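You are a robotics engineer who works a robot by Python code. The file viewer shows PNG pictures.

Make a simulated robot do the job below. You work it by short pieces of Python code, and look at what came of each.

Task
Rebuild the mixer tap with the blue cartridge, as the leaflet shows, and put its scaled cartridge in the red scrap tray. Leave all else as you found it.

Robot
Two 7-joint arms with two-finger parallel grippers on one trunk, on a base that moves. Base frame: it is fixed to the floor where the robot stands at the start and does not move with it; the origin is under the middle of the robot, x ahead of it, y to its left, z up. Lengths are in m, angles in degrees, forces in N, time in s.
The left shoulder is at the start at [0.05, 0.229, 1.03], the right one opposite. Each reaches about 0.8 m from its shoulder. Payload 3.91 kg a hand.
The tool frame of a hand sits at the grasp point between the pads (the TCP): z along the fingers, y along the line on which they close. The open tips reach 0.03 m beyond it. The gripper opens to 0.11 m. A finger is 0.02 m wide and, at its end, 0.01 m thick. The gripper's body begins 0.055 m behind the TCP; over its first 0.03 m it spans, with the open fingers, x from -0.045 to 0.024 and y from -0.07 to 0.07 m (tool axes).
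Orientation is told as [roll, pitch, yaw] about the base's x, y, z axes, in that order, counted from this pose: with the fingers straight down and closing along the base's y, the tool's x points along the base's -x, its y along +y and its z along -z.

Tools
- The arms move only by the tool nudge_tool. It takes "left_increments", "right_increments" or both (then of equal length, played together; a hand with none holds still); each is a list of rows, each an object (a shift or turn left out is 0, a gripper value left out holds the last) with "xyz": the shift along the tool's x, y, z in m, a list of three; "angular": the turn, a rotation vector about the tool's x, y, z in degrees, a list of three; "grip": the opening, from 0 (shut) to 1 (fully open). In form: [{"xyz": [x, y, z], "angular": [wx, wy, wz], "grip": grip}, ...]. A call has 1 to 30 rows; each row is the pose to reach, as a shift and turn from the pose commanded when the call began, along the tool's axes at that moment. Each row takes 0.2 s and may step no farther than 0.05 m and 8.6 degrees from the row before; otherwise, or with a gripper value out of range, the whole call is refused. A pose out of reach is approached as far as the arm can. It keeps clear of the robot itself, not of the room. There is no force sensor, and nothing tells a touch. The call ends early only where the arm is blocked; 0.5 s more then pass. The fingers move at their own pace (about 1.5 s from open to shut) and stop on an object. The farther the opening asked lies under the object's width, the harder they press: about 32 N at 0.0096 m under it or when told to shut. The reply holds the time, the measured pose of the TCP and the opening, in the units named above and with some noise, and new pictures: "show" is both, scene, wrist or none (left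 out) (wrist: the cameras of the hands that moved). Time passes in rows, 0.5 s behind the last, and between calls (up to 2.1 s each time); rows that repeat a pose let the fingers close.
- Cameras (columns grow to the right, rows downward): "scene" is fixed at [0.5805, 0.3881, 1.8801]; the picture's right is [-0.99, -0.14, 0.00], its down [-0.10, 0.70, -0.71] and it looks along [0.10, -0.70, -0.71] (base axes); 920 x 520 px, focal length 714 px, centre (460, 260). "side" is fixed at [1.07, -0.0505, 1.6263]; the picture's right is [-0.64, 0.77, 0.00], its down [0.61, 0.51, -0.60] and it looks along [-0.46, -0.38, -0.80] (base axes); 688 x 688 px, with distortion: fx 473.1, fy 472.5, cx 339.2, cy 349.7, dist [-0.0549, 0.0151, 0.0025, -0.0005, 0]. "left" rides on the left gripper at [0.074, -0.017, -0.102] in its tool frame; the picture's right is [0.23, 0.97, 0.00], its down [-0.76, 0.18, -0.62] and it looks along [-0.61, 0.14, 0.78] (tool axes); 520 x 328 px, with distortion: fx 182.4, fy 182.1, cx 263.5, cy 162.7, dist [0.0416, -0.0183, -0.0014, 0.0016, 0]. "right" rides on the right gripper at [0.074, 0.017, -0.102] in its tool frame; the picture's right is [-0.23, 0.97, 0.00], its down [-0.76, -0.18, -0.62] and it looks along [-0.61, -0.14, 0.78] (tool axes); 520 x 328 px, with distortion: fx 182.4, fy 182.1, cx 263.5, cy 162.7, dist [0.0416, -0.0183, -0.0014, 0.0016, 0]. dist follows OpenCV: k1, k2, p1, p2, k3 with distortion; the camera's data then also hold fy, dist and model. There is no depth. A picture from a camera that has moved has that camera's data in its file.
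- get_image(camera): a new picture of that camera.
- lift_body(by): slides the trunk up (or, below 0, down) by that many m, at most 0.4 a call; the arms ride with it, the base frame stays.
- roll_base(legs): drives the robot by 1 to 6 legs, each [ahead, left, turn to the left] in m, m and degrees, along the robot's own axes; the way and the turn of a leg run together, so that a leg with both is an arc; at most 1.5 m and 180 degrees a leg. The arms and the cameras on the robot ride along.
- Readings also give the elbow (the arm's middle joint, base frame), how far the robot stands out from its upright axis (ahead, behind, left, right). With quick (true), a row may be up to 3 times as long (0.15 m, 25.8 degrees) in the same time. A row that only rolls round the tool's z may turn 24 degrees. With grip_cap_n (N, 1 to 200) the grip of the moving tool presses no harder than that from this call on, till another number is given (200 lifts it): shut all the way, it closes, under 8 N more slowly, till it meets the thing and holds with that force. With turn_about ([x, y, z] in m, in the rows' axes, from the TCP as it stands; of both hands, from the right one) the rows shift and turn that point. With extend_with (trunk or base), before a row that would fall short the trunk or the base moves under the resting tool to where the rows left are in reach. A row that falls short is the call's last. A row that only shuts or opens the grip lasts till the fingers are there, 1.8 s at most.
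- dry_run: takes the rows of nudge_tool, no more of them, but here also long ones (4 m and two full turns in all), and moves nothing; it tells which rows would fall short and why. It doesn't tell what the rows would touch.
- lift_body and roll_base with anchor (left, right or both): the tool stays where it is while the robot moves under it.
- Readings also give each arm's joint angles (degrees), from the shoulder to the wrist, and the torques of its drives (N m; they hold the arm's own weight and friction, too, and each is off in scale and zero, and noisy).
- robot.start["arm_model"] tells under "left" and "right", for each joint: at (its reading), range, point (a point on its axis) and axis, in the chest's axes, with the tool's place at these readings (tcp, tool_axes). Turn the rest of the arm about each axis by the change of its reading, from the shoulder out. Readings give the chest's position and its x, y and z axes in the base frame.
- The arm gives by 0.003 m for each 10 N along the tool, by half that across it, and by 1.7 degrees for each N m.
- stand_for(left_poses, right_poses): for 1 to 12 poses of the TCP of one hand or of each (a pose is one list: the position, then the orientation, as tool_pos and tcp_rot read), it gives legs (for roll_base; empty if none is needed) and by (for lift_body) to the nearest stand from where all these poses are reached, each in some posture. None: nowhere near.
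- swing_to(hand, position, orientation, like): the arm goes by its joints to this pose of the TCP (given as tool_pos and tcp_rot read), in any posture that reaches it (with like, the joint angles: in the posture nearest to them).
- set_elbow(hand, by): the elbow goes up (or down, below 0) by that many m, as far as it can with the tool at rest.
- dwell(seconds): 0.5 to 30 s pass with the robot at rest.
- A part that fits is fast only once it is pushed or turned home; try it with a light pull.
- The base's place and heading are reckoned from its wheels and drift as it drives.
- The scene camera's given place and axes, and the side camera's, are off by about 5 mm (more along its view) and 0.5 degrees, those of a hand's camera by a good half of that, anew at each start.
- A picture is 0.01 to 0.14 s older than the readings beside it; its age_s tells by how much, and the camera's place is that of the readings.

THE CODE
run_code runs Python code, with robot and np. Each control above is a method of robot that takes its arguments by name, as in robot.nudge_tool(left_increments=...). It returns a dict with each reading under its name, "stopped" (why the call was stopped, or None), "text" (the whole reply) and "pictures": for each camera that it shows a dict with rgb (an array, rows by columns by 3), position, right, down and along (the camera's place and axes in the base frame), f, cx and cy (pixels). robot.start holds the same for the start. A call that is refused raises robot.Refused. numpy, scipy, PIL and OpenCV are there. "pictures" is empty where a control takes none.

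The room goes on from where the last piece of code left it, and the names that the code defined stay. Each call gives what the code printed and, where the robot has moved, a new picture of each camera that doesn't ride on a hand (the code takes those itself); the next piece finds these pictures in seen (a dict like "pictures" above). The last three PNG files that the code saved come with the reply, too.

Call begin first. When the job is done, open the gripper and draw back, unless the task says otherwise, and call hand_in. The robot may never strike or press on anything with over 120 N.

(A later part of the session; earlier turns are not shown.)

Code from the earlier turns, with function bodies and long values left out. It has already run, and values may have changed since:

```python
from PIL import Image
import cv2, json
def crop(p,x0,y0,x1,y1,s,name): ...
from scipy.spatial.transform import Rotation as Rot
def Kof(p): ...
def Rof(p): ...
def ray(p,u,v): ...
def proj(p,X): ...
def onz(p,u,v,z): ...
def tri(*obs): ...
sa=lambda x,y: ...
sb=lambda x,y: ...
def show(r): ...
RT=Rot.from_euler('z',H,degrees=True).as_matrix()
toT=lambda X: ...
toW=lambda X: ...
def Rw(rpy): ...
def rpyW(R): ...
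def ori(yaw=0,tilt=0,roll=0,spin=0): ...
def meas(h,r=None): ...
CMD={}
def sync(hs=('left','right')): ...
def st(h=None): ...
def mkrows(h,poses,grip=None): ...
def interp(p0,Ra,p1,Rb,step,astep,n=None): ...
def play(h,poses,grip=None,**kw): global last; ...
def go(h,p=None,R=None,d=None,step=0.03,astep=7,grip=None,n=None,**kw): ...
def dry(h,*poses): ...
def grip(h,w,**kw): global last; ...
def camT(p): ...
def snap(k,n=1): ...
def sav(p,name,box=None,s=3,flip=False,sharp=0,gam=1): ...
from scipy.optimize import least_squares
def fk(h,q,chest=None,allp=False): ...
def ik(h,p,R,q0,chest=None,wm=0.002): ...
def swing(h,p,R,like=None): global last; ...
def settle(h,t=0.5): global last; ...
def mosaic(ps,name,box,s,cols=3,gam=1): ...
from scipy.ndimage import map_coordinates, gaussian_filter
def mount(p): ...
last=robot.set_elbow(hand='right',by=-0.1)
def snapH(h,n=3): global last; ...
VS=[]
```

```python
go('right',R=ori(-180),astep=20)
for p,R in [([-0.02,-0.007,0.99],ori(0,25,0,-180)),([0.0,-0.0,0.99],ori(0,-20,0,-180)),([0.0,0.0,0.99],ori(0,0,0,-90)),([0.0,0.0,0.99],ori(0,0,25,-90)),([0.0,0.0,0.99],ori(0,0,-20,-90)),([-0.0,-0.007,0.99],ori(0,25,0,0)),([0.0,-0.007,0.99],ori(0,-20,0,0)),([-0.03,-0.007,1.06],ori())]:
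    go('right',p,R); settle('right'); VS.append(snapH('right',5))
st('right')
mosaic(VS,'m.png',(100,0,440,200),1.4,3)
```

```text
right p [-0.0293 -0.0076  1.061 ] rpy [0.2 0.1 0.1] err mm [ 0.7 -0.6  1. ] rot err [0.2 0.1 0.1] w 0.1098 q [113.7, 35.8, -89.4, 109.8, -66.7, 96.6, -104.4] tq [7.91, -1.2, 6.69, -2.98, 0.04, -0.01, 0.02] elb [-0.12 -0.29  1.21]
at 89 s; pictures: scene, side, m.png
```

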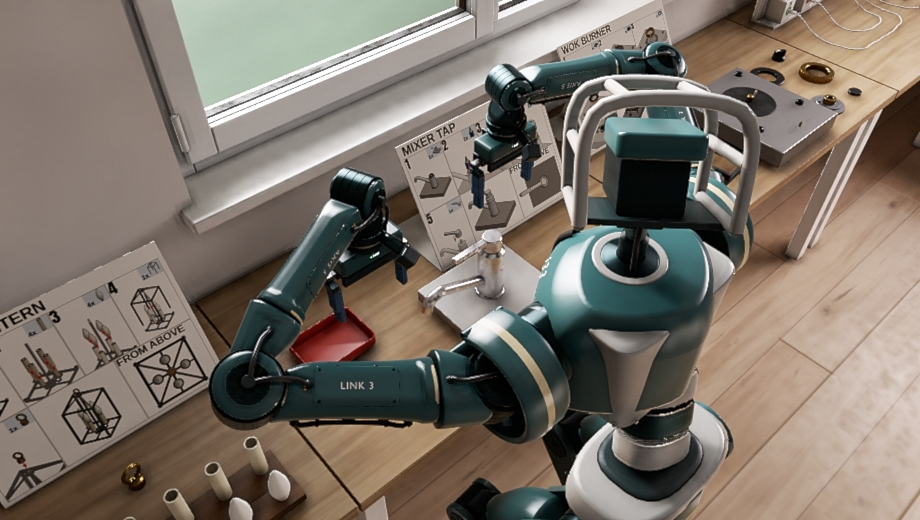

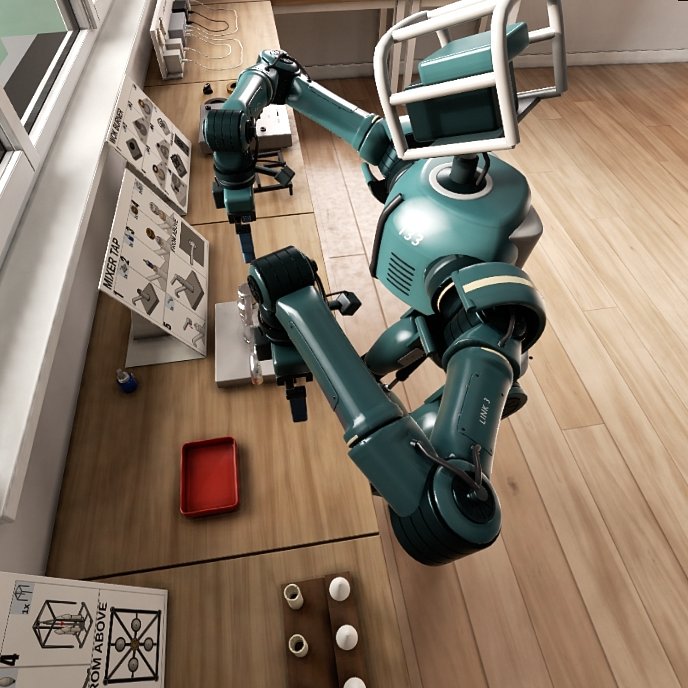

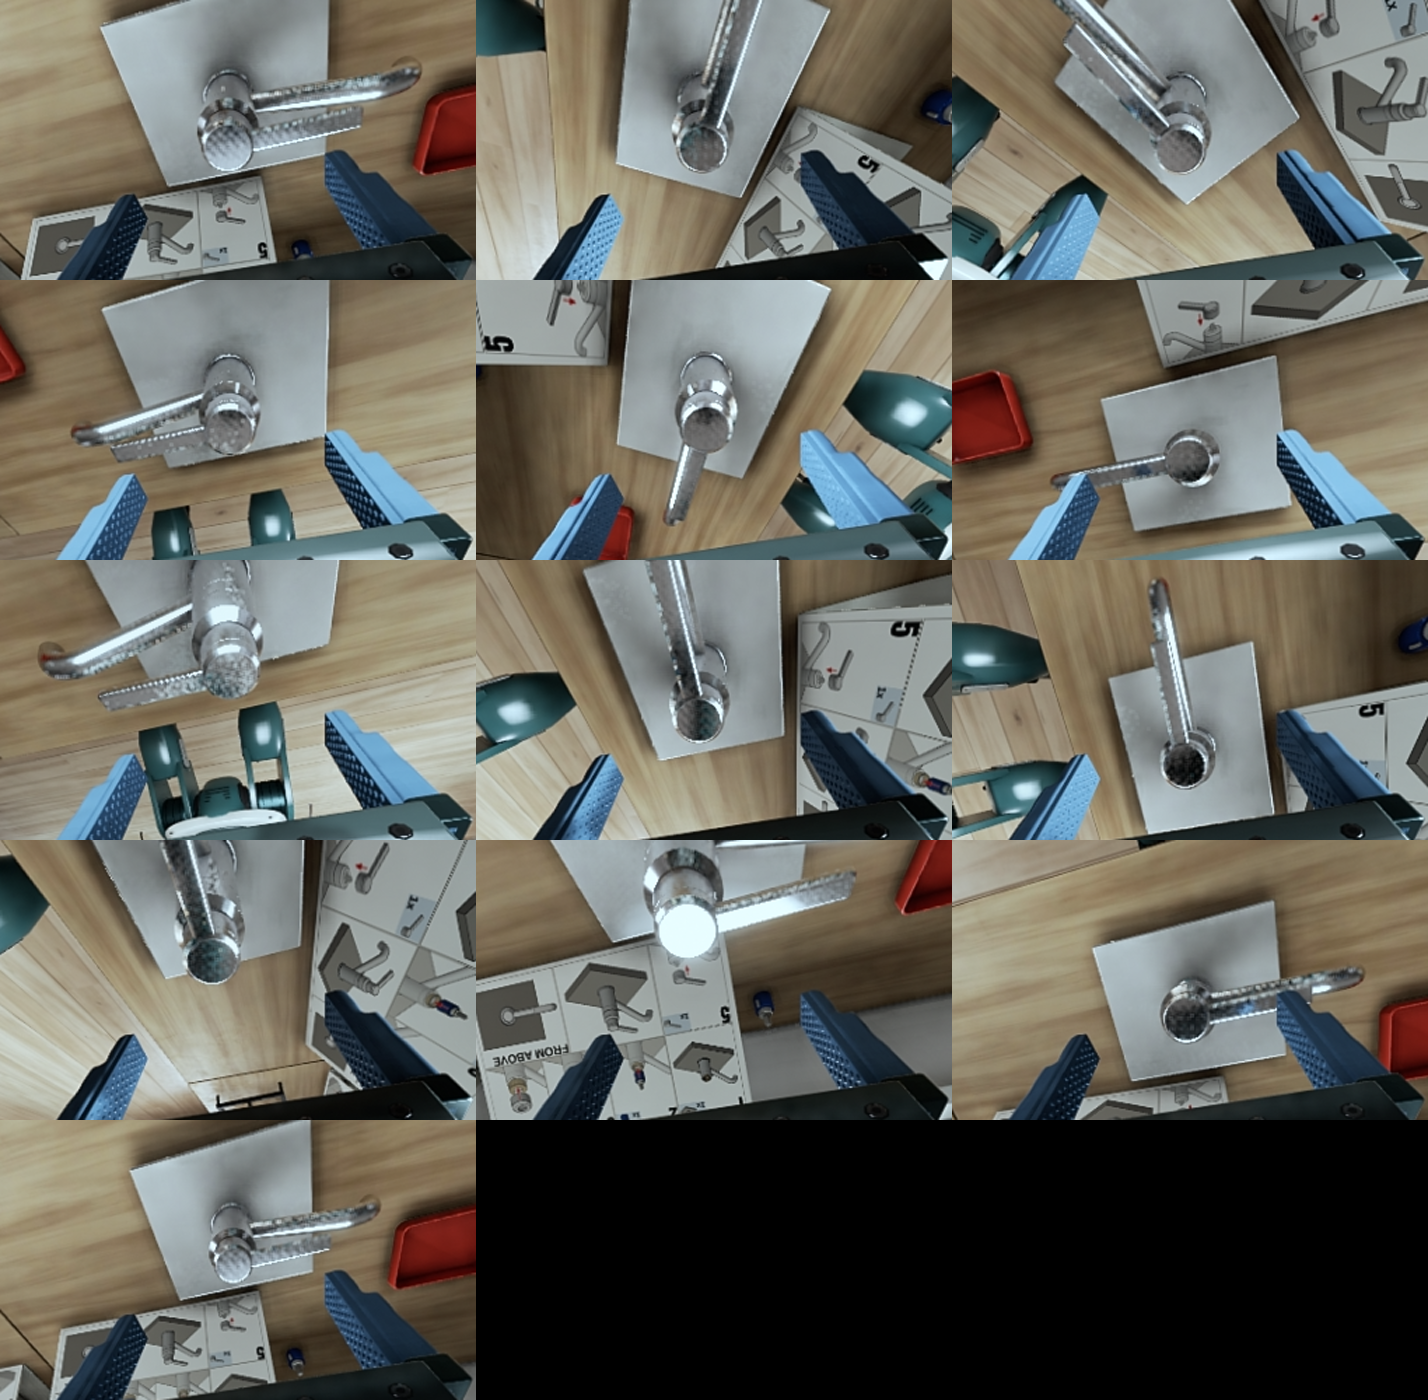

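```python
CAL={'right':np.zeros(6),'left':np.zeros(6)}
def cor(p,c=None):
    c=CAL[p['hand']] if c is None else c
    q=dict(p); Rc=Rof(p); q['position']=p['position']+Rc.T@c[:3]
    Rn=Rot.from_rotvec(c[3:]).as_matrix()@Rc; q['right'],q['down'],q['along']=Rn; return q
def plate_edges(x,n=24):
    cx,cy,th,ha,hb,z=x; c,s=np.cos(th),np.sin(th); out=[]
    M=np.array([[c,-s,0],[s,c,0],[0,0,1]]); C=np.array([cx,cy,z])
    t=np.linspace(-.92,.92,n)
    for nn in [(1,0),(-1,0),(0,1),(0,-1)]:
        L=np.c_[np.full(n,nn[0]*ha),t*hb,0*t] if nn[0] else np.c_[t*ha,np.full(n,nn[1]*hb),0*t]
        out.append((L@M.T+C,M@np.array([nn[0],nn[1],0.])))
    return out
def find_edges(p,x,c,w):
    q=cor(p,c); a=p['rgb'].astype(float); res=[]
    for ei,(X,N) in enumerate(plate_edges(x)):
        if (q['position']-X[0])@N>-0.005: continue
        uv=proj(q,X); uv2=proj(q,X+N*0.001); tg=np.gradient(uv,axis=0); tg/=np.linalg.norm(tg,axis=1)[:,None]
        nr=np.c_[-tg[:,1],tg[:,0]]; nr*=np.sign(((uv2-uv)*nr).sum(1))[:,None]
        for j in range(len(X)):
            if not(8<uv[j,0]<510 and 6<uv[j,1]<175): continue
            if (X[j]-q['position'])@q['along']<0.05: continue
            ss=np.arange(-w-2,w+2.01,0.25)
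            prof=np.mean([[map_coordinates(a[:,:,k],[uv[j,1]+ss*nr[j,1]+o*tg[j,1],uv[j,0]+ss*nr[j,0]+o*tg[j,0]],order=1) for k in range(3)] for o in (-1,0,1)],0)
            ins,out=prof[:,:3].mean(1),prof[:,-3:].mean(1)
            if not(out[0]-out[2]>18 and abs(ins[0]-ins[2])<14 and ins[2]-out[2]>30): continue
            g=-np.gradient(gaussian_filter(prof[2],2)); k=np.argmax(g[6:-6])+6
            d=(g[k-1]-g[k+1])/(2*(g[k-1]-2*g[k]+g[k+1])+1e-9)
            res.append((ei,j,uv[j]+nr[j]*(ss[k]+np.clip(d,-1,1)*.25),nr[j]))
    return res
xp=np.array([-0.006,-0.007,0,0.093,0.112,0.756]); c=np.zeros(6)
for w in [5,3,2,2]:
    E=[find_edges(p,xp,c,w) for p in VS]
    def f(v,per=False):
        ed=plate_edges(v[6:]); out=[]
        for p,e in zip(VS,E):
            if not e: out.append(np.zeros(0)); continue
            uv=proj(cor(p,v[:6]),[ed[i][0][j] for i,j,_,_ in e])
            out.append(((uv-np.array([k[2] for k in e]))*np.array([k[3] for k in e])).sum(1))
        if per: return out
        return np.r_[np.concatenate(out),v[:3]/0.003*0.5,v[3:6]/0.005*0.5]
    s=least_squares(f,np.r_[c,xp],loss='soft_l1',f_scale=0.4,x_scale=0.001); c,xp=s.x[:6],s.x[6:]
    print(c[:3]*1000,np.degrees(c[3:]),xp,[(len(o),round(float(np.sqrt(np.mean(o**2))),2)) for o in f(s.x,True)])
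CAL['right']=c.copy()
```

```text
[ 2.71    1.0754 -8.397 ] [ 0.0576  0.37   -0.0337] [-0.0062 -0.0078 -0.0086  0.103   0.1239  0.7334] [(11, 0.2), (25, 0.49), (35, 0.34), (43, 0.14), (50, 0.31), (56, 0.22), (10, 0.56), (39, 0.15), (56, 0.22), (19, 0.28), (8, 0.54), (39, 0.51), (15, 0.5)]
[ 2.1643  1.2141 -8.3822] [ 0.0347  0.2942 -0.0409] [-0.0062 -0.0078 -0.0081  0.103   0.1238  0.7334] [(11, 0.22), (20, 0.5), (36, 0.32), (42, 0.15), (49, 0.31), (57, 0.22), (10, 0.6), (35, 0.17), (55, 0.24), (19, 0.29), (9, 0.52), (36, 0.48), (14, 0.46)]
[ 1.9003  1.2866 -8.5506] [ 0.0227  0.2587 -0.0566] [-0.0062 -0.0078 -0.0083  0.1032  0.124   0.7331] [(10, 0.21), (22, 0.48), (34, 0.31), (41, 0.15), (50, 0.32), (52, 0.23), (9, 0.62), (37, 0.17), (54, 0.25), (21, 0.56), (8, 0.5), (39, 0.45), (13, 0.47)]
[ 1.8937  1.3183 -8.7076] [ 0.0223  0.2577 -0.06  ] [-0.0062 -0.0078 -0.0084  0.1032  0.1241  0.7329] [(11, 0.19), (22, 0.48), (33, 0.31), (41, 0.15), (50, 0.32), (52, 0.23), (9, 0.61), (37, 0.16), (54, 0.25), (21, 0.56), (8, 0.51), (39, 0.45), (13, 0.47)]
at 89 s; pictures: none, as the robot has not moved
```

```python
for p,R in [([-0.12,-0.007,1.0],ori()),([-0.06,-0.14,1.0],ori()),([0.08,-0.10,1.02],ori()),([0.06,0.08,1.02],ori()),([-0.03,0.0,1.13],ori()),([-0.04,-0.14,1.0],ori(-20)),([-0.06,-0.13,0.87],ori(-20))]:
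    go('right',p,R); settle('right'); VS.append(snapH('right',5))
go('right',[-0.04,-0.14,1.0],ori(-20))
def corv(p,c,e):
    q=cor(p,c); Re=Rot.from_rotvec(e[3:]).as_matrix()
    q['position']=q['position']+e[:3]
    for k in ['right','down','along']: q[k]=Re@q[k]
    return q
xp=np.array([-0.006,-0.007,0,0.095,0.114,0.754]); c=np.zeros(6); N=len(VS); ev=np.zeros(6*N)
for w in [5,3,2]:
    E=[find_edges(p,xp,c,w) for p in VS]
    def f(v,per=False):
        ed=plate_edges(v[6:12]); out=[]; e6=v[12:].reshape(N,6)
        for p,e,ee in zip(VS,E,e6):
            if not e: out.append(np.zeros(0)); continue
            uv=proj(corv(p,v[:6],ee),[ed[i][0][j] for i,j,_,_ in e])
            out.append(((uv-np.array([k[2] for k in e]))*np.array([k[3] for k in e])).sum(1))
        if per: return out
        o=np.concatenate(out)/0.5; o=np.sign(o)*np.sqrt(2*(np.sqrt(1+o**2)-1))
        return np.r_[o,v[:3]/0.002,v[3:6]/0.004,(e6/np.array([.0003]*3+[.001]*3)).ravel()]
    s=least_squares(f,np.r_[c,xp,ev],x_scale=0.001,max_nfev=12); c,xp,ev=s.x[:6],s.x[6:12],s.x[12:]
    print(c[:3]*1000,np.degrees(c[3:]),xp,[(len(o),round(float(np.sqrt(np.mean(o**2))),2)) for o in f(s.x,True) if len(o)])
print(np.sqrt(np.diag(np.linalg.inv(s.jac.T@s.jac)))[:12]*1000)
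CAL['right']=c.copy()
```

```text
[ 1.2922 -0.5564 -3.233 ] [0.1696 0.0679 0.1291] [-0.0058 -0.0076 -0.0047  0.0992  0.1192  0.7425] [(11, 0.09), (22, 0.2), (40, 0.13), (43, 0.14), (49, 0.15), (52, 0.11), (10, 0.22), (37, 0.11), (51, 0.12), (18, 0.29), (7, 0.08), (37, 0.12), (15, 0.15), (7, 0.3), (13, 0.12), (33, 0.13), (31, 0.1), (20, 0.12), (10, 1.19), (1, 0.09)]
[ 1.5707 -0.4462 -2.8407] [0.1471 0.107  0.1435] [-0.0058 -0.0076 -0.0046  0.099   0.119   0.7428] [(11, 0.17), (20, 0.21), (36, 0.13), (43, 0.15), (49, 0.15), (55, 0.11), (9, 0.26), (35, 0.11), (55, 0.13), (19, 0.26), (9, 0.12), (36, 0.13), (15, 0.13), (8, 0.27), (12, 0.08), (31, 0.14), (35, 0.13), (17, 0.13), (7, 0.24), (4, 0.15)]
[ 1.5175 -0.4976 -2.8502] [0.1537 0.1013 0.1371] [-0.0058 -0.0076 -0.0049  0.099   0.1189  0.7429] [(10, 0.09), (21, 0.21), (35, 0.13), (40, 0.15), (49, 0.15), (54, 0.11), (9, 0.26), (36, 0.11), (53, 0.12), (20, 0.52), (8, 0.12), (38, 0.13), (14, 0.13), (8, 0.27), (13, 0.08), (28, 0.15), (34, 0.13), (18, 0.13), (6, 0.26), (4, 0.15)]
[0.7212 0.7844 0.6979 1.959  1.7302 1.5418 0.1702 0.1574 1.6893 0.2147 0.2588 0.8895]
at 105 s; pictures: scene, side
```

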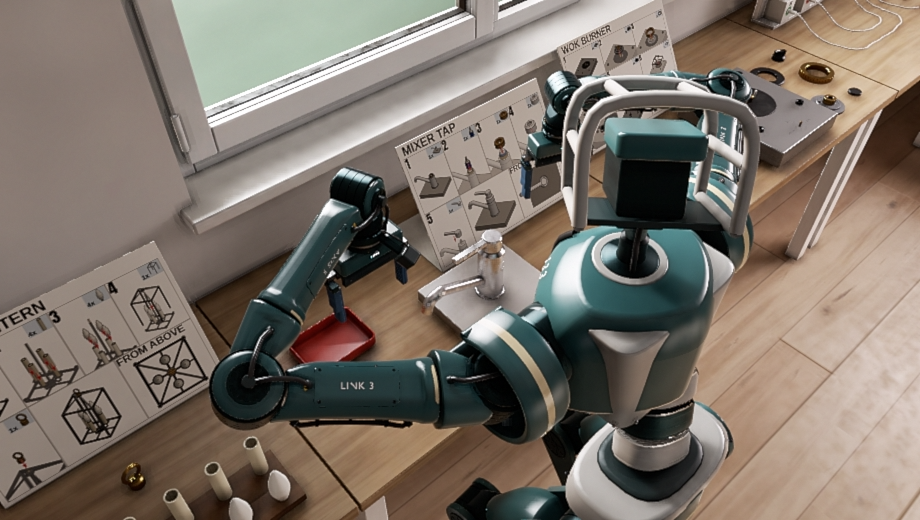

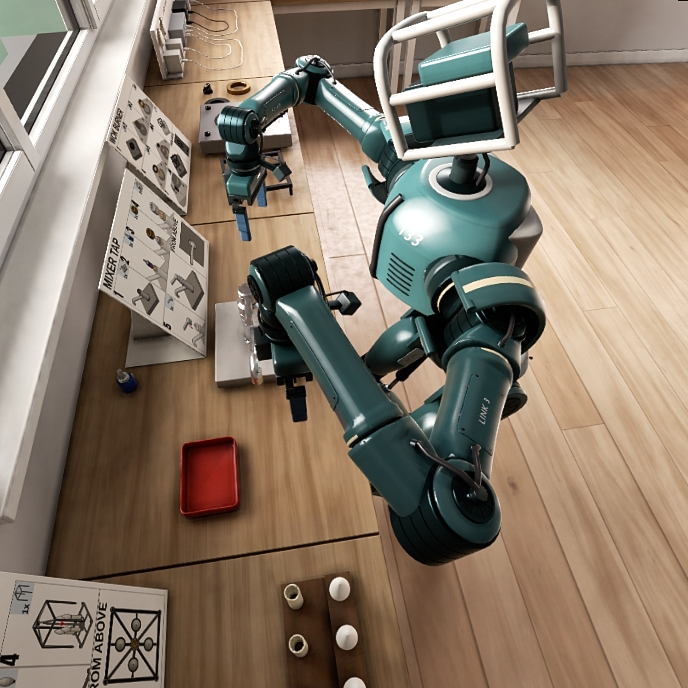

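```python
MP={'right':np.array([0.074,0.017,-0.102]),'left':np.array([0.074,-0.017,-0.102])}
MR={'right':Rot.from_matrix([mount(p)[1] for p in VS]).mean().as_matrix()}
print(np.mean([mount(p)[0] for p in VS],0),MR['right'])
MP['right']=np.mean([mount(p)[0] for p in VS],0)
def toolcam(p):
    h=p['hand']; q=dict(p); q['position']=MP[h]; q['right'],q['down'],q['along']=MR[h]; return cor(q)
def circ(cx,cy,z,r,n=60):
    t=np.linspace(0,2*np.pi,n); return np.c_[cx+r*np.cos(t),cy+r*np.sin(t),np.full(n,z)]
def overlay(q,curves,box,s,gam=1,name=None,cols=None):
    x0,y0,x1,y1=box; a=q['rgb'][y0:y1,x0:x1]
    if gam!=1: a=(255*(a/255.)**gam).astype(np.uint8)
    a=np.ascontiguousarray(cv2.resize(a,None,fx=s,fy=s,interpolation=cv2.INTER_CUBIC))
    cl=cols or [(255,0,0),(0,255,0),(255,255,0),(255,0,255),(0,255,255),(255,128,0)]
    for i,C in enumerate(curves):
        uv=(proj(q,C)-[x0,y0]+.5)*s-.5
        cv2.polylines(a,[np.round(uv*16).astype(np.int32)],False,cl[i%len(cl)],1,cv2.LINE_AA,4)
    if name: Image.fromarray(a).save(name)
    return a
def tile(ims,name,cols):
    ims=list(ims)
    while len(ims)%cols: ims.append(np.zeros_like(ims[0]))
    Image.fromarray(np.vstack([np.hstack(ims[i:i+cols]) for i in range(0,len(ims),cols)])).save(name)
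def pad(y): return np.array([[.01,y,-.03],[.01,y,.03],[-.01,y,.03],[-.01,y,-.03]])
overlay(toolcam(VS[3]),[pad(.055),pad(-.055)],(160,90,400,190),6,name='f.png')
VC=[corv(p,CAL['right'],e) for p,e in zip(VS,ev.reshape(-1,6))]
obs=[(VC[i],100+(x-476*(i%3)+.5)/1.4-.5,(y-280*(i//3)+.5)/1.4-.5) for i,(x,y) in {0:(229,146),1:(703,149),2:(1181,148),3:(230,428),4:(706,428),5:(1188,464),7:(700,718),8:(1186,765),9:(212,960),10:(686,930),11:(1185,1016)}.items()]
X,res=tri(*obs); print(X,res)
def around(q,X,hw,hh=None):
    u,v=proj(q,X)[0]; hh=hh or hw; x0=int(np.clip(u-hw,0,q['rgb'].shape[1]-2*hw)); y0=int(np.clip(v-hh,0,q['rgb'].shape[0]-2*hh)); return (x0,y0,x0+2*hw,y0+2*hh)
tile([overlay(VC[i],[circ(X[0],X[1],X[2],0.0175)],around(VC[i],X-[0,0,0.02],40),5) for i in [0,1,2,3,4,5,6,9,10]],'m.png',3)
```

```text
[ 0.0738  0.0172 -0.1022] [[-0.2273  0.9738 -0.0004]
 [-0.7614 -0.178  -0.6233]
 [-0.6071 -0.1414  0.782 ]]
[-0.0063 -0.0073  0.896 ] [0.0018, 0.0011, 0.0016, 0.0014, 0.0009, 0.0032, 0.0015, 0.0018, 0.001, 0.0012, 0.0028]
at 105 s; pictures: f.png, m.png
```

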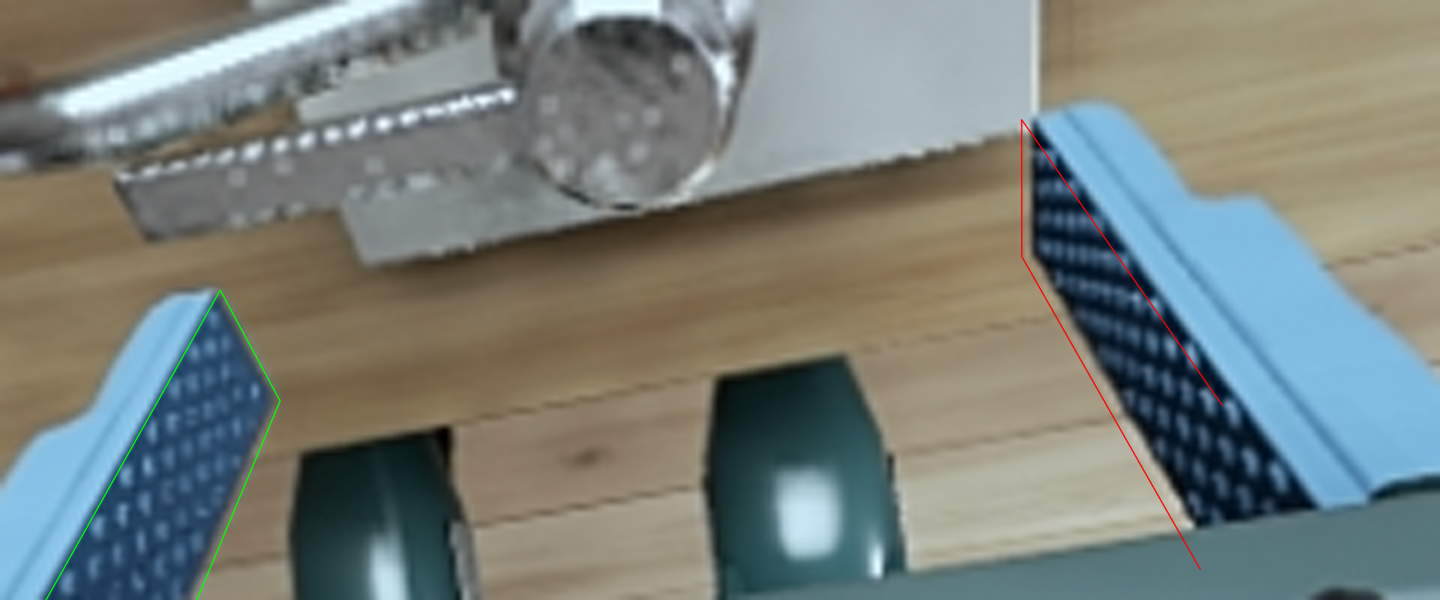

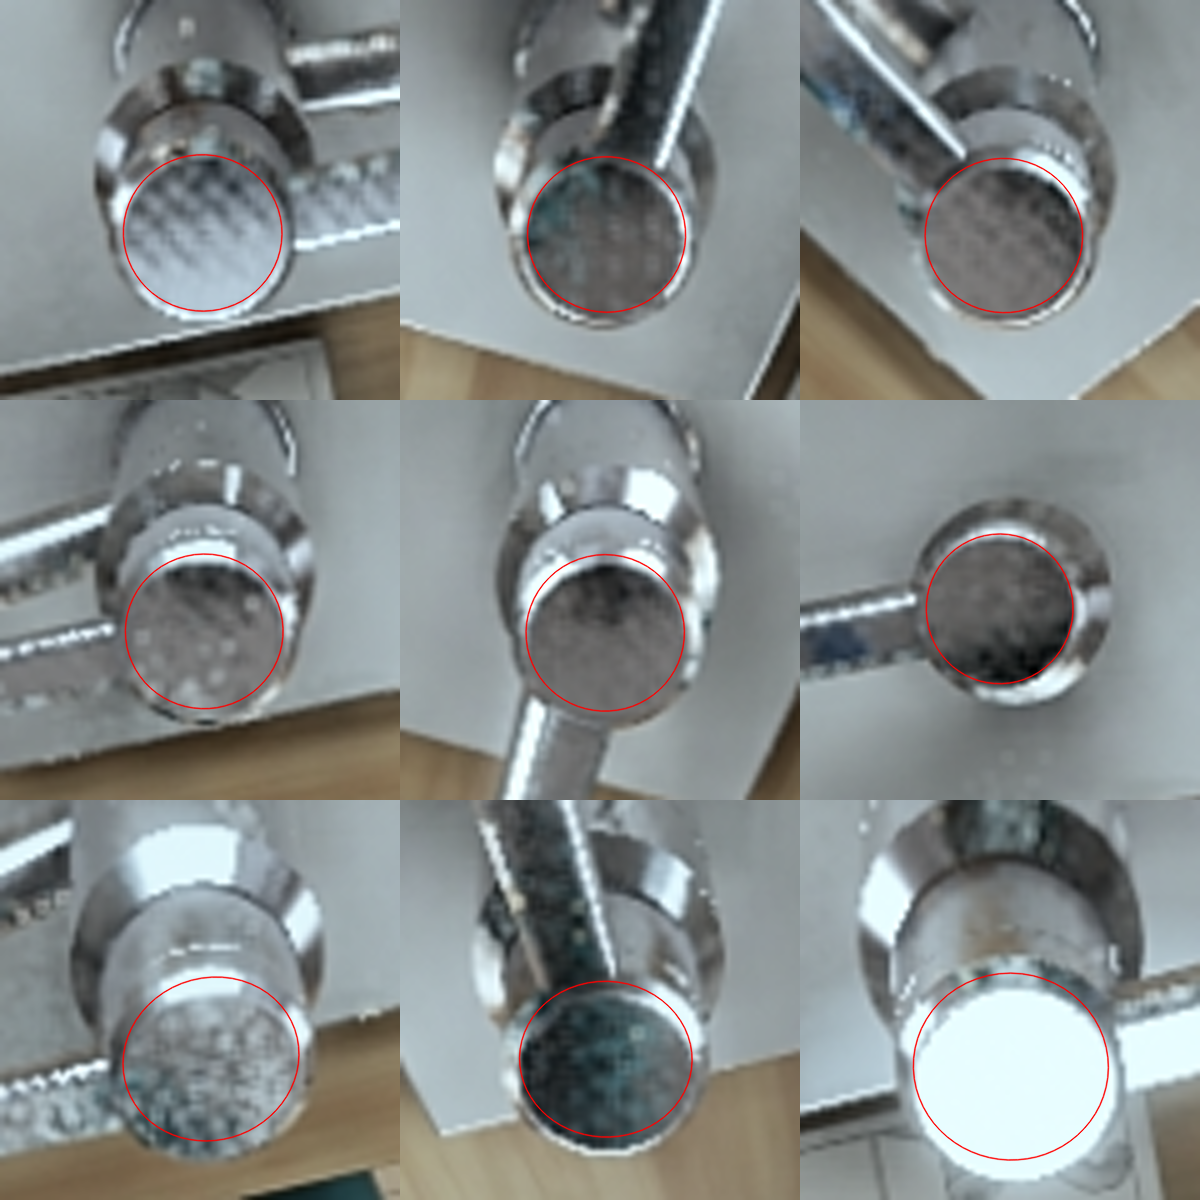

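```python
AX=np.array([-0.006,-0.0075])
Xc=np.array([0.29,0.078,0.745])
ids=[i for i,q in enumerate(VC) if 20<proj(q,Xc)[0][0]<500 and 15<proj(q,Xc)[0][1]<185 and (Xc-q['position'])@q['along']>0.1]
print(ids,[around(VC[i],Xc,30) for i in ids])
tile([overlay(VC[i],[circ(.29,.078,.715,.017),circ(.29,.078,.755,.017)],around(VC[i],Xc,30),6,gam=0.7) for i in ids],'m.png',4)
ch=toT(last['chest position']); print(ch)
for dz in [0,-0.1]:
  for yaw,tilt in [(-30,50),(-30,60),(-20,55)]:
    for q7 in [60]:
        print(dz,yaw,tilt,ik('left',np.array([0.29,0.078,0.745]),ori(yaw,tilt,0,180),[60,30,-60,60,-70,30,q7],chest=ch+[0,0,dz]))
```

```text
[0, 1, 4, 8, 10, 12, 15, 16, 17, 18] [(289, 152, 349, 212), (411, 43, 471, 103), (53, 38, 113, 98), (409, 15, 469, 75), (278, 89, 338, 149), (283, 141, 343, 201), (323, 112, 383, 172), (251, 132, 311, 192), (277, 128, 337, 188), (391, 114, 451, 174)]
[-0.4124  0.1014  1.1   ]
0 -30 50 (array([  66.,   -5.,  -91.,   26., -109.,   20.,    8.]), 0.0, array([-0.08,  0.29,  0.98]))
0 -30 60 (array([  59.,   -1.,  -75.,   32., -137.,   12.,   19.]), 0.0, array([-0.1 ,  0.3 ,  0.94]))
0 -20 55 (array([  67.,   -4., -100.,   32., -147.,   20.,   61.]), 0.0, array([-0.08,  0.29,  0.98]))
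-0.1 -30 50 (array([  77.,    6.,  -93.,   49., -118.,   31.,   28.]), 0.0, array([-0.06,  0.34,  0.93]))
-0.1 -30 60 (array([  70.,    9.,  -84.,   54., -141.,   25.,   39.]), 0.0, array([-0.07,  0.36,  0.9 ]))
-0.1 -20 55 (array([  78.,    5.,  -99.,   53., -141.,   33.,   60.]), 0.0, array([-0.06,  0.34,  0.93]))
at 105 s; pictures: m.png
```

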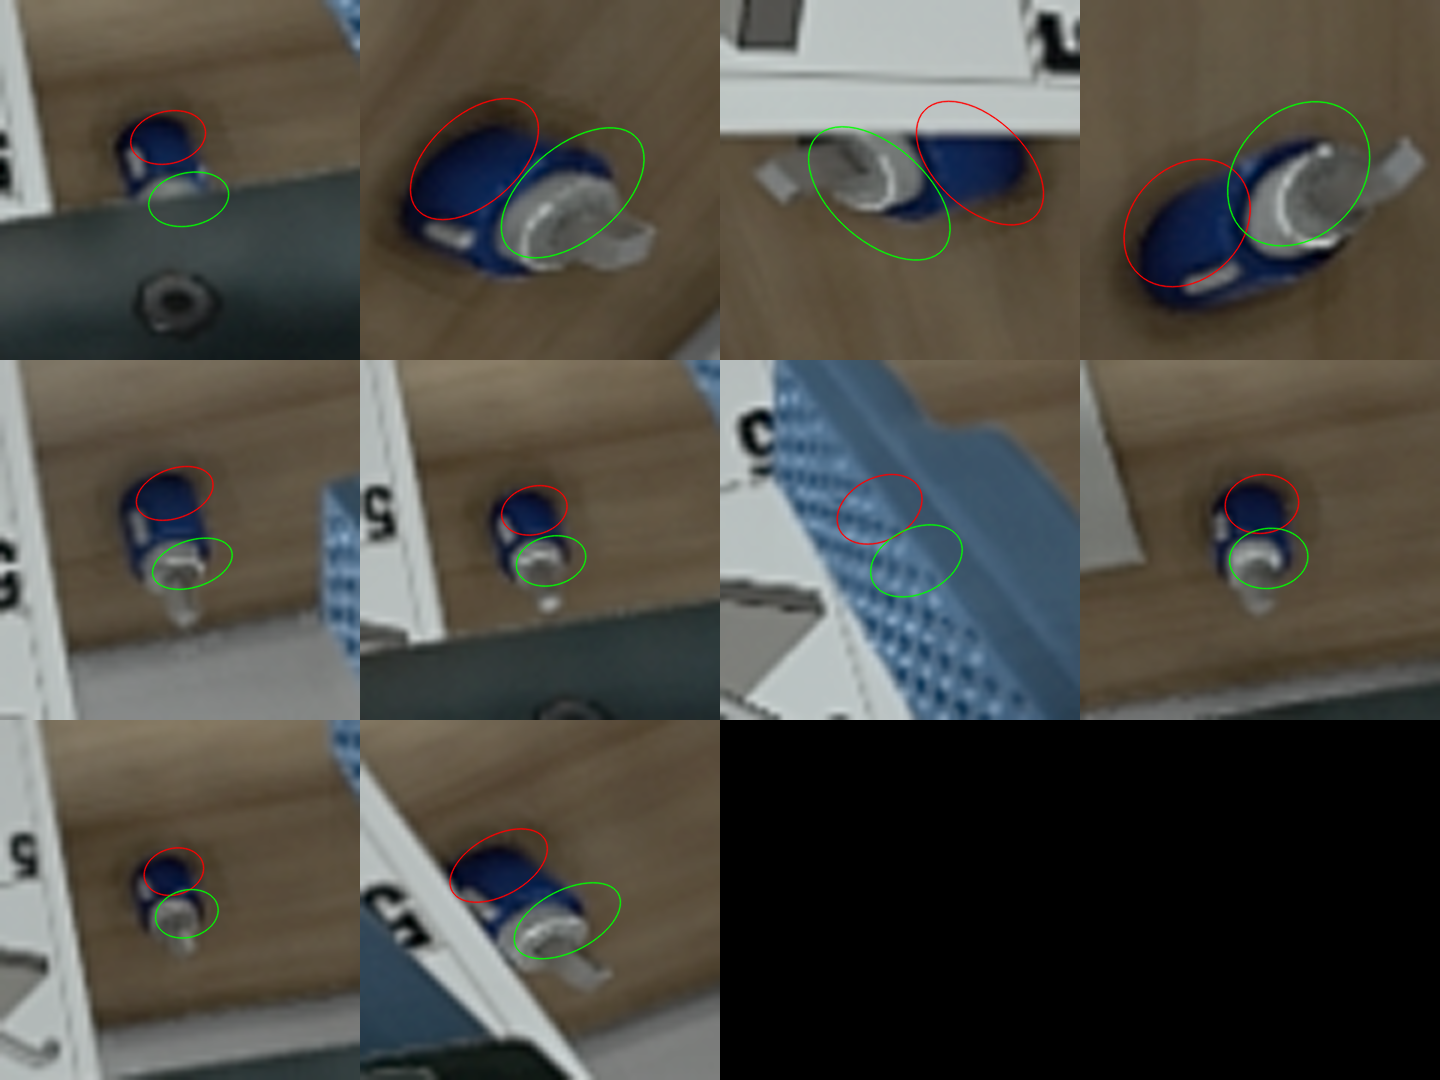

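```python
bx={i:around(VC[i],Xc,30) for i in ids}
def ob(k,x,y):
    i=ids[k]; return (VC[i],bx[i][0]+(x-360*(k%4)+.5)/6-.5,bx[i][1]+(y-360*(k//4)+.5)/6-.5)
top,e=tri(ob(1,644,243),ob(2,776,184),ob(3,1404,162),ob(5,549,602),ob(9,596,978),ob(4,186,616));print(top,e)
lug,e=tri(ob(1,450,236),ob(3,1210,280),ob(4,137,527),ob(7,1218,525),ob(0,136,162));print(lug,e,np.degrees(np.arctan2(*(lug-top)[1::-1])),np.linalg.norm((lug-top)[:2]))
cx,cy=top[:2]
tile([overlay(VC[i],[circ(cx,cy,.713,.0175),circ(cx,cy,.75,.0175),circ(cx,cy,.76,.012)],around(VC[i],Xc,30),6,gam=0.7) for i in ids],'m.png',4)
```

```text
[0.2978 0.0725 0.7767] [0.0014, 0.0001, 0.0007, 0.001, 0.0013, 0.0013]
[0.2816 0.0588 0.7363] [0.001, 0.0, 0.0009, 0.0006, 0.0012] -139.8564259242828 0.021285125027490262
at 105 s; pictures: m.png
```

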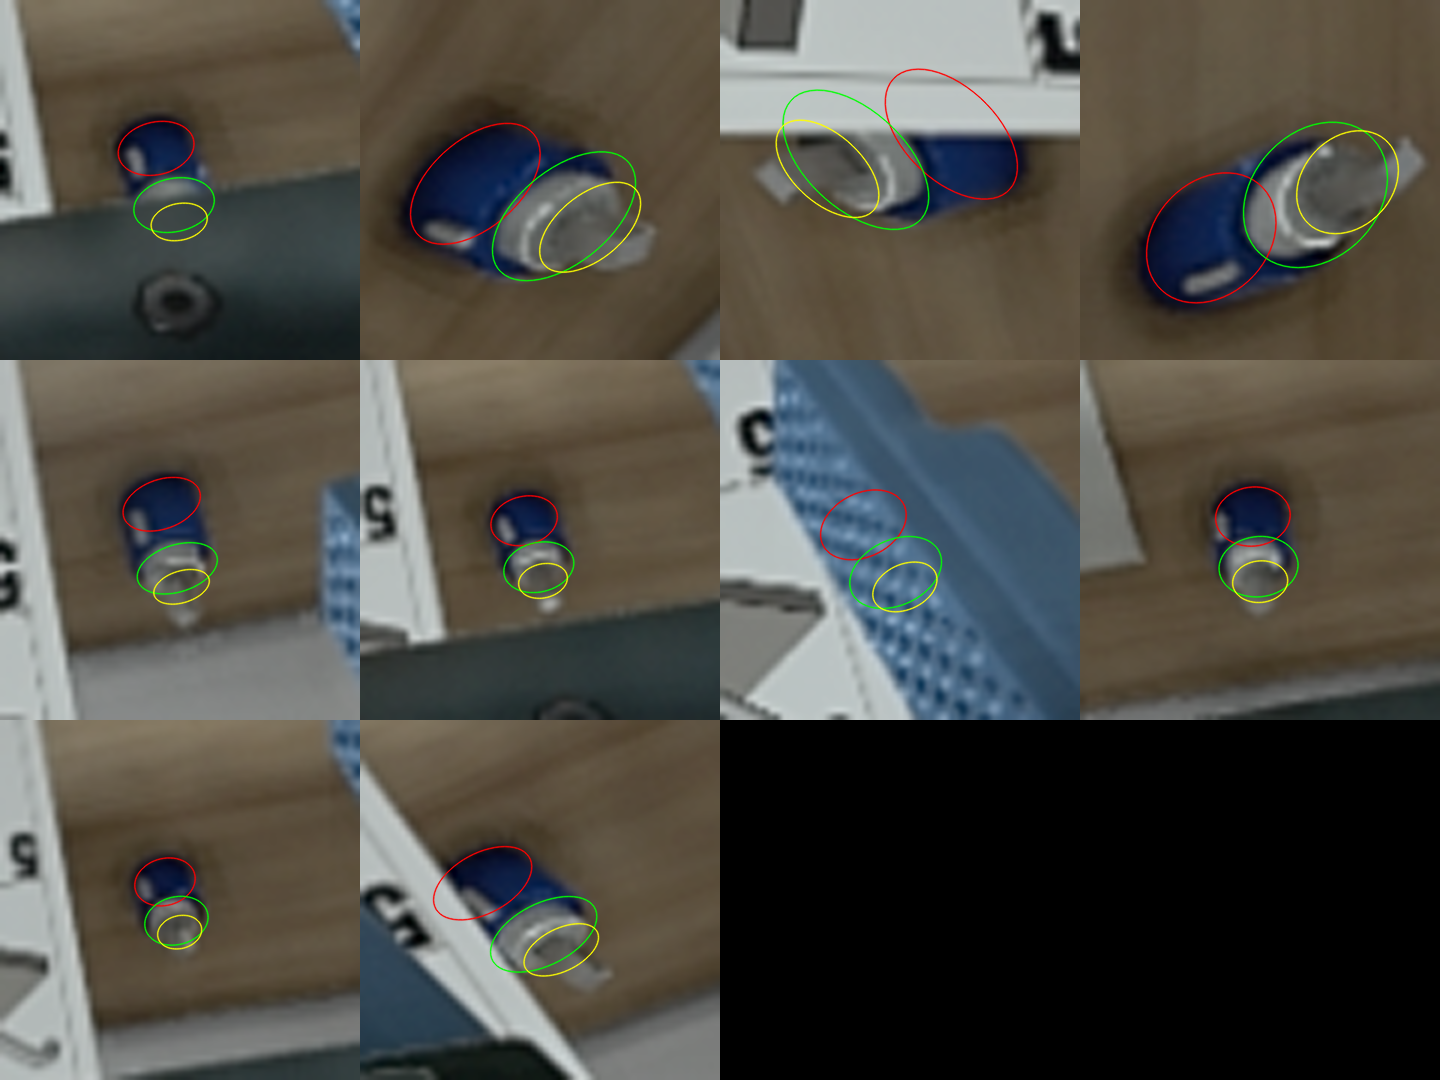

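```python
go('right',[0.0,-0.17,1.04],ori(-20))
go('left',[0.0,0.3,1.06]); st('left')
go('left',R=ori(-80),astep=20); st('left'); go('left',R=ori(0,0,0,-170),astep=20); st('left')
last=robot.lift_body(by=-0.08); sync(); st()
```

```text
left p [-0.0009  0.3016  1.06  ] rpy [-0.1  0.1  0.2] err mm [-0.9  1.6 -0. ] rot err [-0.   0.1 -0. ] w 0.1096 q [110.7, 48.0, -87.7, 107.6, -71.1, 102.4, -118.0] tq [10.93, -0.9, 5.78, -1.35, -0.08, 0.02, 0.16] elb [-0.16  0.55  1.18]
left p [-0.0009  0.302   1.0595] rpy [ -0.1   0.  -58.1] err mm [-0.9  2.  -0.5] rot err [-0.   0.1 21.9] w 0.1096 q [97.7, 46.7, -71.6, 107.9, -76.8, 110.9, -173.7] tq [12.83, -0.39, 5.28, -0.93, 0.05, 0.15, 0.11] elb [-0.14  0.54  1.14]
left p [-0.0012  0.3005  1.0595] rpy [ -0.1   0.  -58. ] err mm [-1.2  0.5 -0.5] rot err [  0.    0.1 112. ] w 0.1096 q [97.8, 46.6, -71.6, 108.1, -76.7, 110.9, -173.3] tq [11.92, -0.72, 5.88, -0.89, 0.12, 0.12, 0.1] elb [-0.14  0.54  1.13]
left p [-0.0022  0.3004  0.9806] rpy [ -0.1   0.  -58. ] err mm [0. 0. 0.] rot err [0. 0. 0.] w 0.1096 q [92.5, 45.0, -64.6, 108.0, -79.2, 115.0, -172.3] tq [11.74, 0.57, 5.64, -0.29, -0.05, 0.09, 0.11] elb [-0.13  0.54  1.04]
right p [-0.0001 -0.1709  0.961 ] rpy [  0.1   0.1 -19.9] err mm [0. 0. 0.] rot err [0. 0. 0.] w 0.1098 q [112.3, 59.9, -93.2, 109.3, -73.9, 101.3, -109.3] tq [7.01, -2.12, 6.46, -1.82, -0.07, -0.12, 0.05] elb [-0.2  -0.38  1.09]
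at 111 s; pictures: scene, side
```

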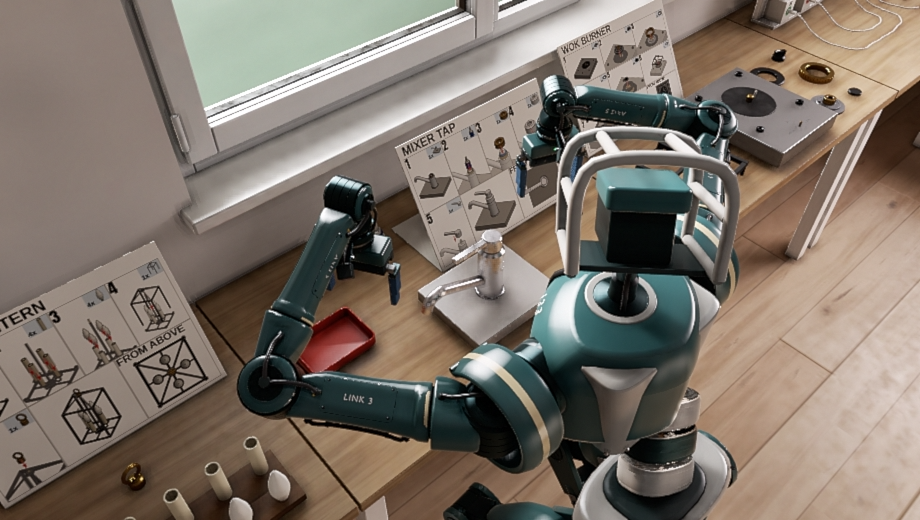

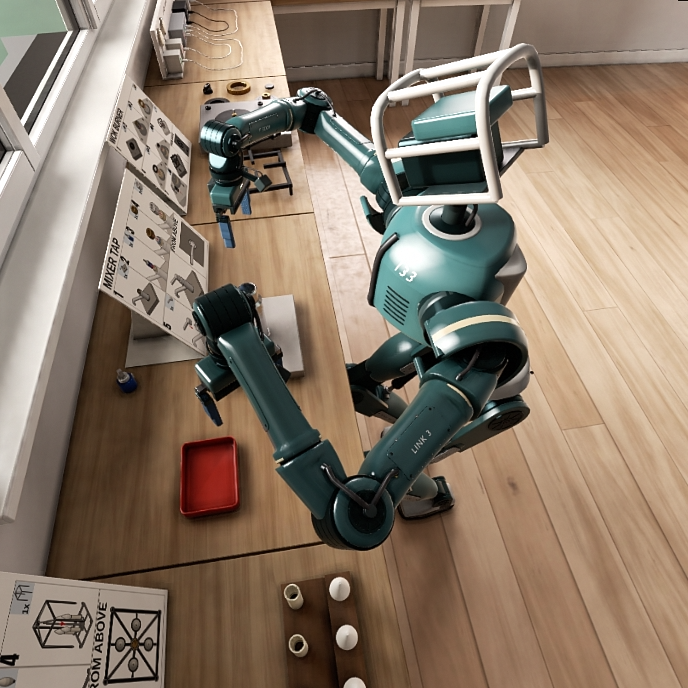

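```python
go('left',R=ori(0),astep=20); st('left'); 
def resync(h,n=6):
    ps=[];Rs=[]
    global last
    for i in range(n):
        last=robot.dwell(seconds=0.5); a,b=meas(h); ps.append(a); Rs.append(b)
    return np.mean(ps,0),Rot.from_matrix(Rs).mean().as_matrix()
go('left',R=ori(150),astep=20); st('left')
Rg=ori(-30,50,0,180); Pc=np.array([0.297,0.0725,0.735])
dry('left',(Pc-0.12*Rg[:,2]+[0,0.03,0.03],Rg),(Pc-0.06*Rg[:,2],Rg),(Pc,Rg))
```

```text
left p [-0.0022  0.2999  0.9802] rpy [ 0.2  0.  -0.2] err mm [ 0.  -0.5 -0.4] rot err [ 0.2 -0.  -0.2] w 0.1096 q [108.6, 47.6, -84.5, 107.5, -71.8, 104.4, -117.5] tq [11.38, -1.25, 6.5, -1.34, 0.02, 0.17, 0.05] elb [-0.15  0.55  1.09]
left p [-0.001   0.2991  0.9799] rpy [  0.   0. 150.] err mm [ 1.3 -1.3 -0.7] rot err [-0.  0. -0.] w 0.1096 q [119.9, 47.7, -99.0, 107.8, -67.0, 96.5, 29.8] tq [11.56, -2.23, 6.02, -2.28, -0.06, 0.12, 0.01] elb [-0.17  0.55  1.13]
every row is in reach
at 115 s; pictures: scene, side
```

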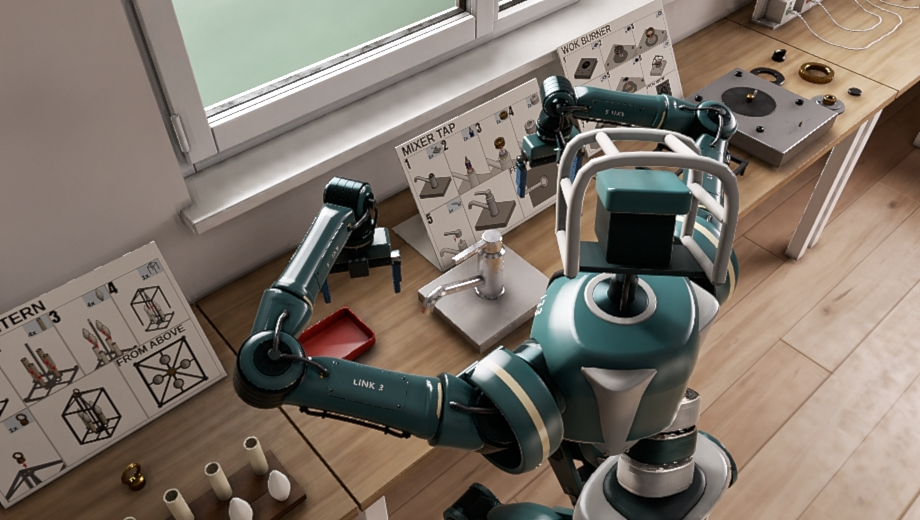

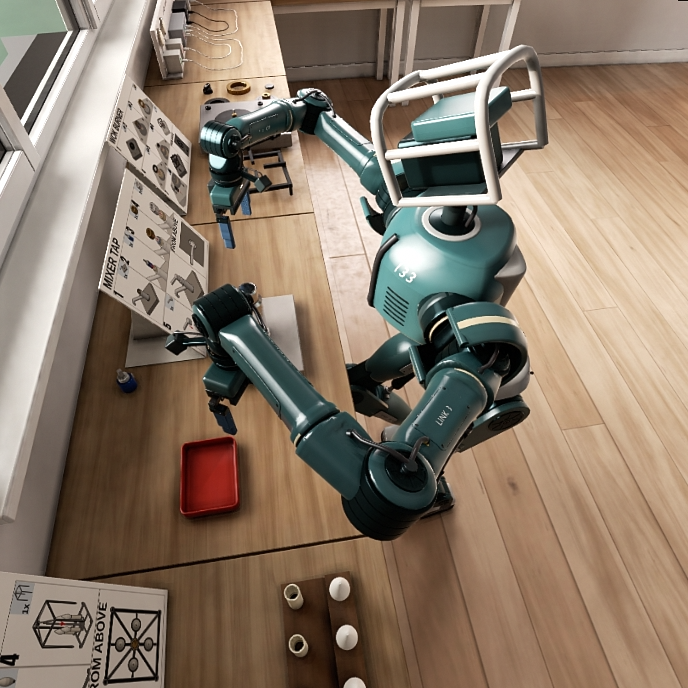

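```python
go('left',[0.15,0.22,0.92],Rg,step=0.02,astep=5); st('left')
go('left',Pc-0.11*Rg[:,2],Rg,step=0.015,grip=0.065/0.11); settle('left'); st('left')
L1=snapH('left',4); MP['left'],MR['left']=mount(L1); MP['left']=np.array([0.0738,-0.0172,-0.1022]); MR['left']=np.array([[0.2273,0.9738,0.0004],[-0.7614,0.178,-0.6233],[-0.6071,0.1414,0.782]])
overlay(L1,[circ(.297,.0725,.71,.0175),circ(.297,.0725,.745,.0175),circ(.297,.0725,.777,.005)],(100,0,420,200),4,0.8,'l.png')
```

```text
left p [0.1511 0.2192 0.9196] rpy [ -0.1  50.1 149.5] err mm [ 1.1 -0.8 -0.4] rot err [ 0.  -0.1 -0.4] w 0.1096 q [100.7, 46.8, -99.4, 108.4, -116.6, 45.4, 45.1] tq [13.13, -0.76, 7.16, 0.17, -0.44, -0.42, 0.13] elb [-0.14  0.55  1.06]
left p [0.2248 0.1136 0.8048] rpy [ -0.1  50.2 149.7] err mm [ 0.8 -1.1 -0.9] rot err [-0.  -0.2 -0.2] w 0.0651 q [86.1, 21.7, -101.6, 80.5, -130.0, 36.6, 52.1] tq [16.26, 0.19, 6.77, 0.74, -0.42, -0.3, 0.05] elb [-0.07  0.43  1.  ]
at 120 s; pictures: scene, side, l.png
```

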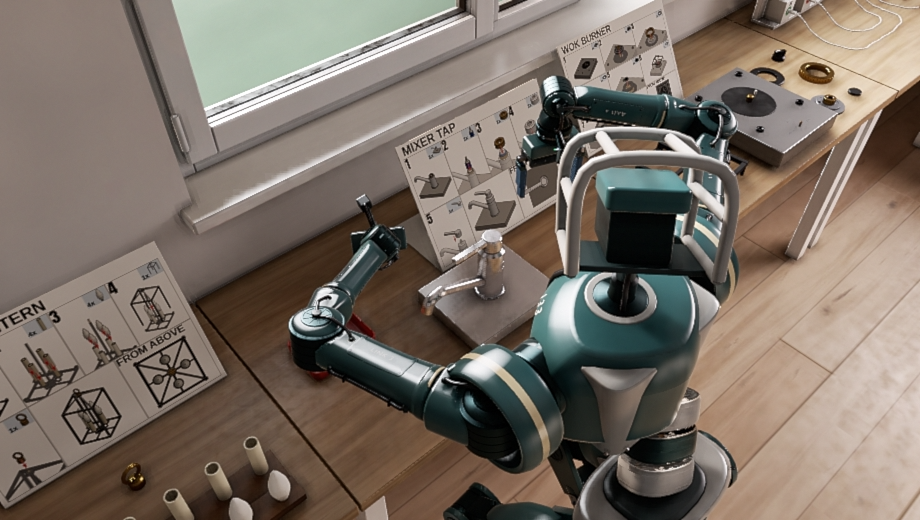

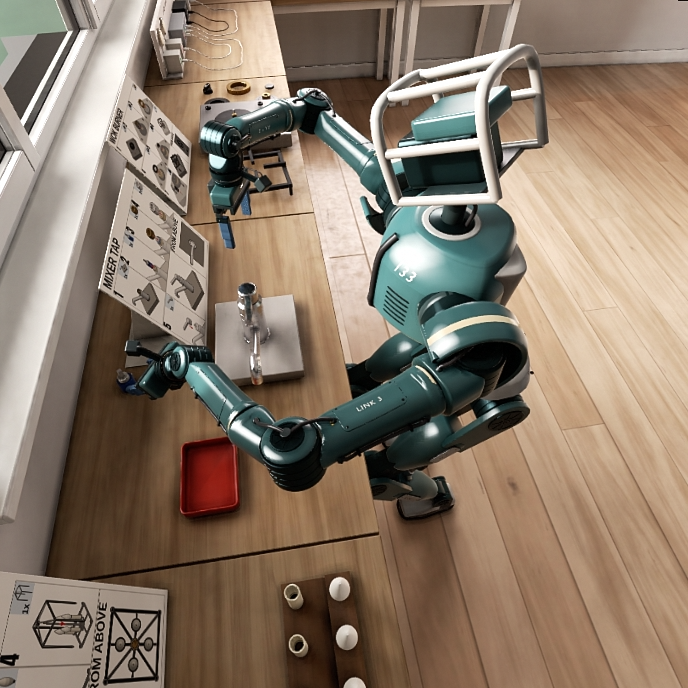

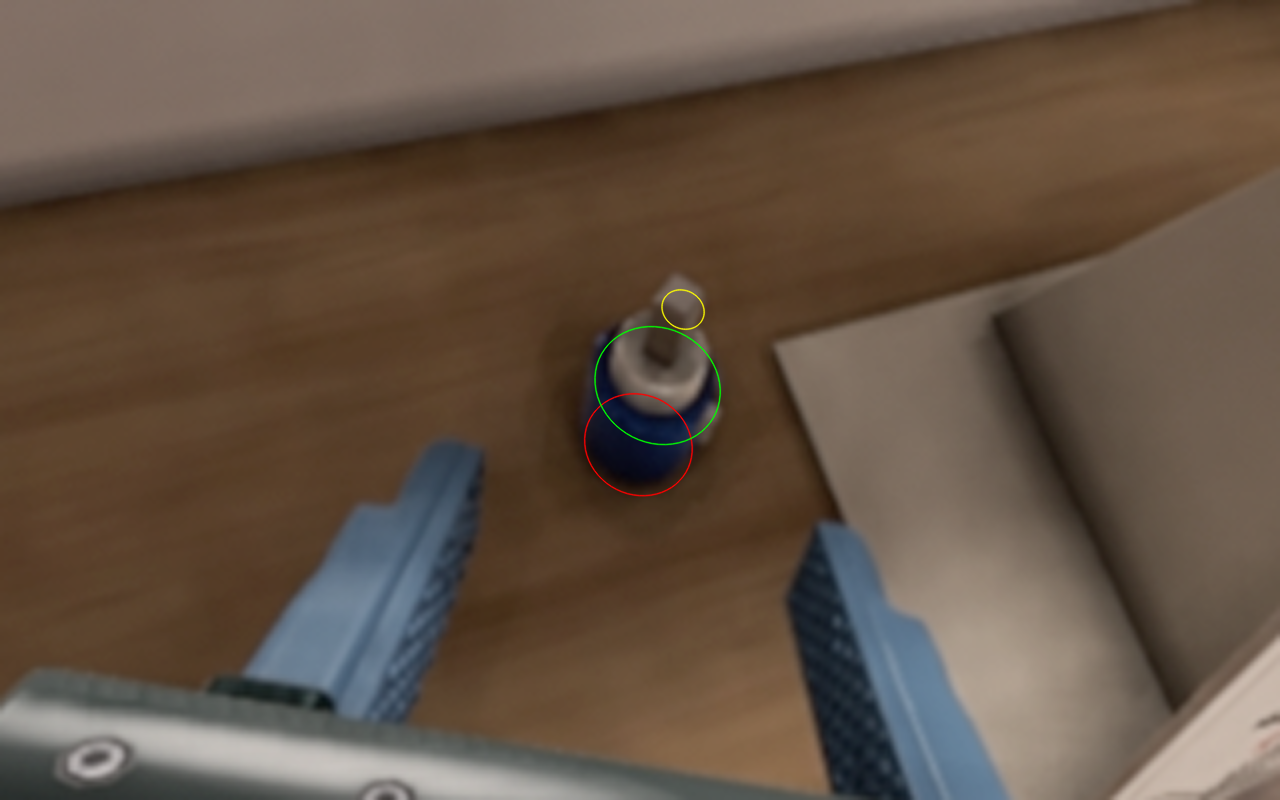

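```python
Pg=np.array([0.2985,0.0725,0.737])-0.015*Rg[:,2]
go('left',Pg-0.04*Rg[:,2],step=0.012); go('left',Pg,step=0.008); st('left')
L2=snapH('left',4)
overlay(L2,[circ(.2985,.0725,.71,.0175),circ(.2985,.0725,.745,.0175),circ(.2985,.0725,.777,.005)],(100,0,420,200),4,0.8,'l.png')
```

```text
left p [0.2883 0.0765 0.7466] rpy [  0.   50.2 149.6] err mm [-0.2 -1.7 -0. ] rot err [-0.1 -0.2 -0.4] w 0.0651 q [78.7, 4.1, -102.1, 46.7, -113.7, 25.4, 30.7] tq [17.6, -0.88, 5.58, -0.32, -0.11, -0.57, 0.03] elb [-0.06  0.33  0.95]
at 123 s; pictures: scene, side, l.png
```

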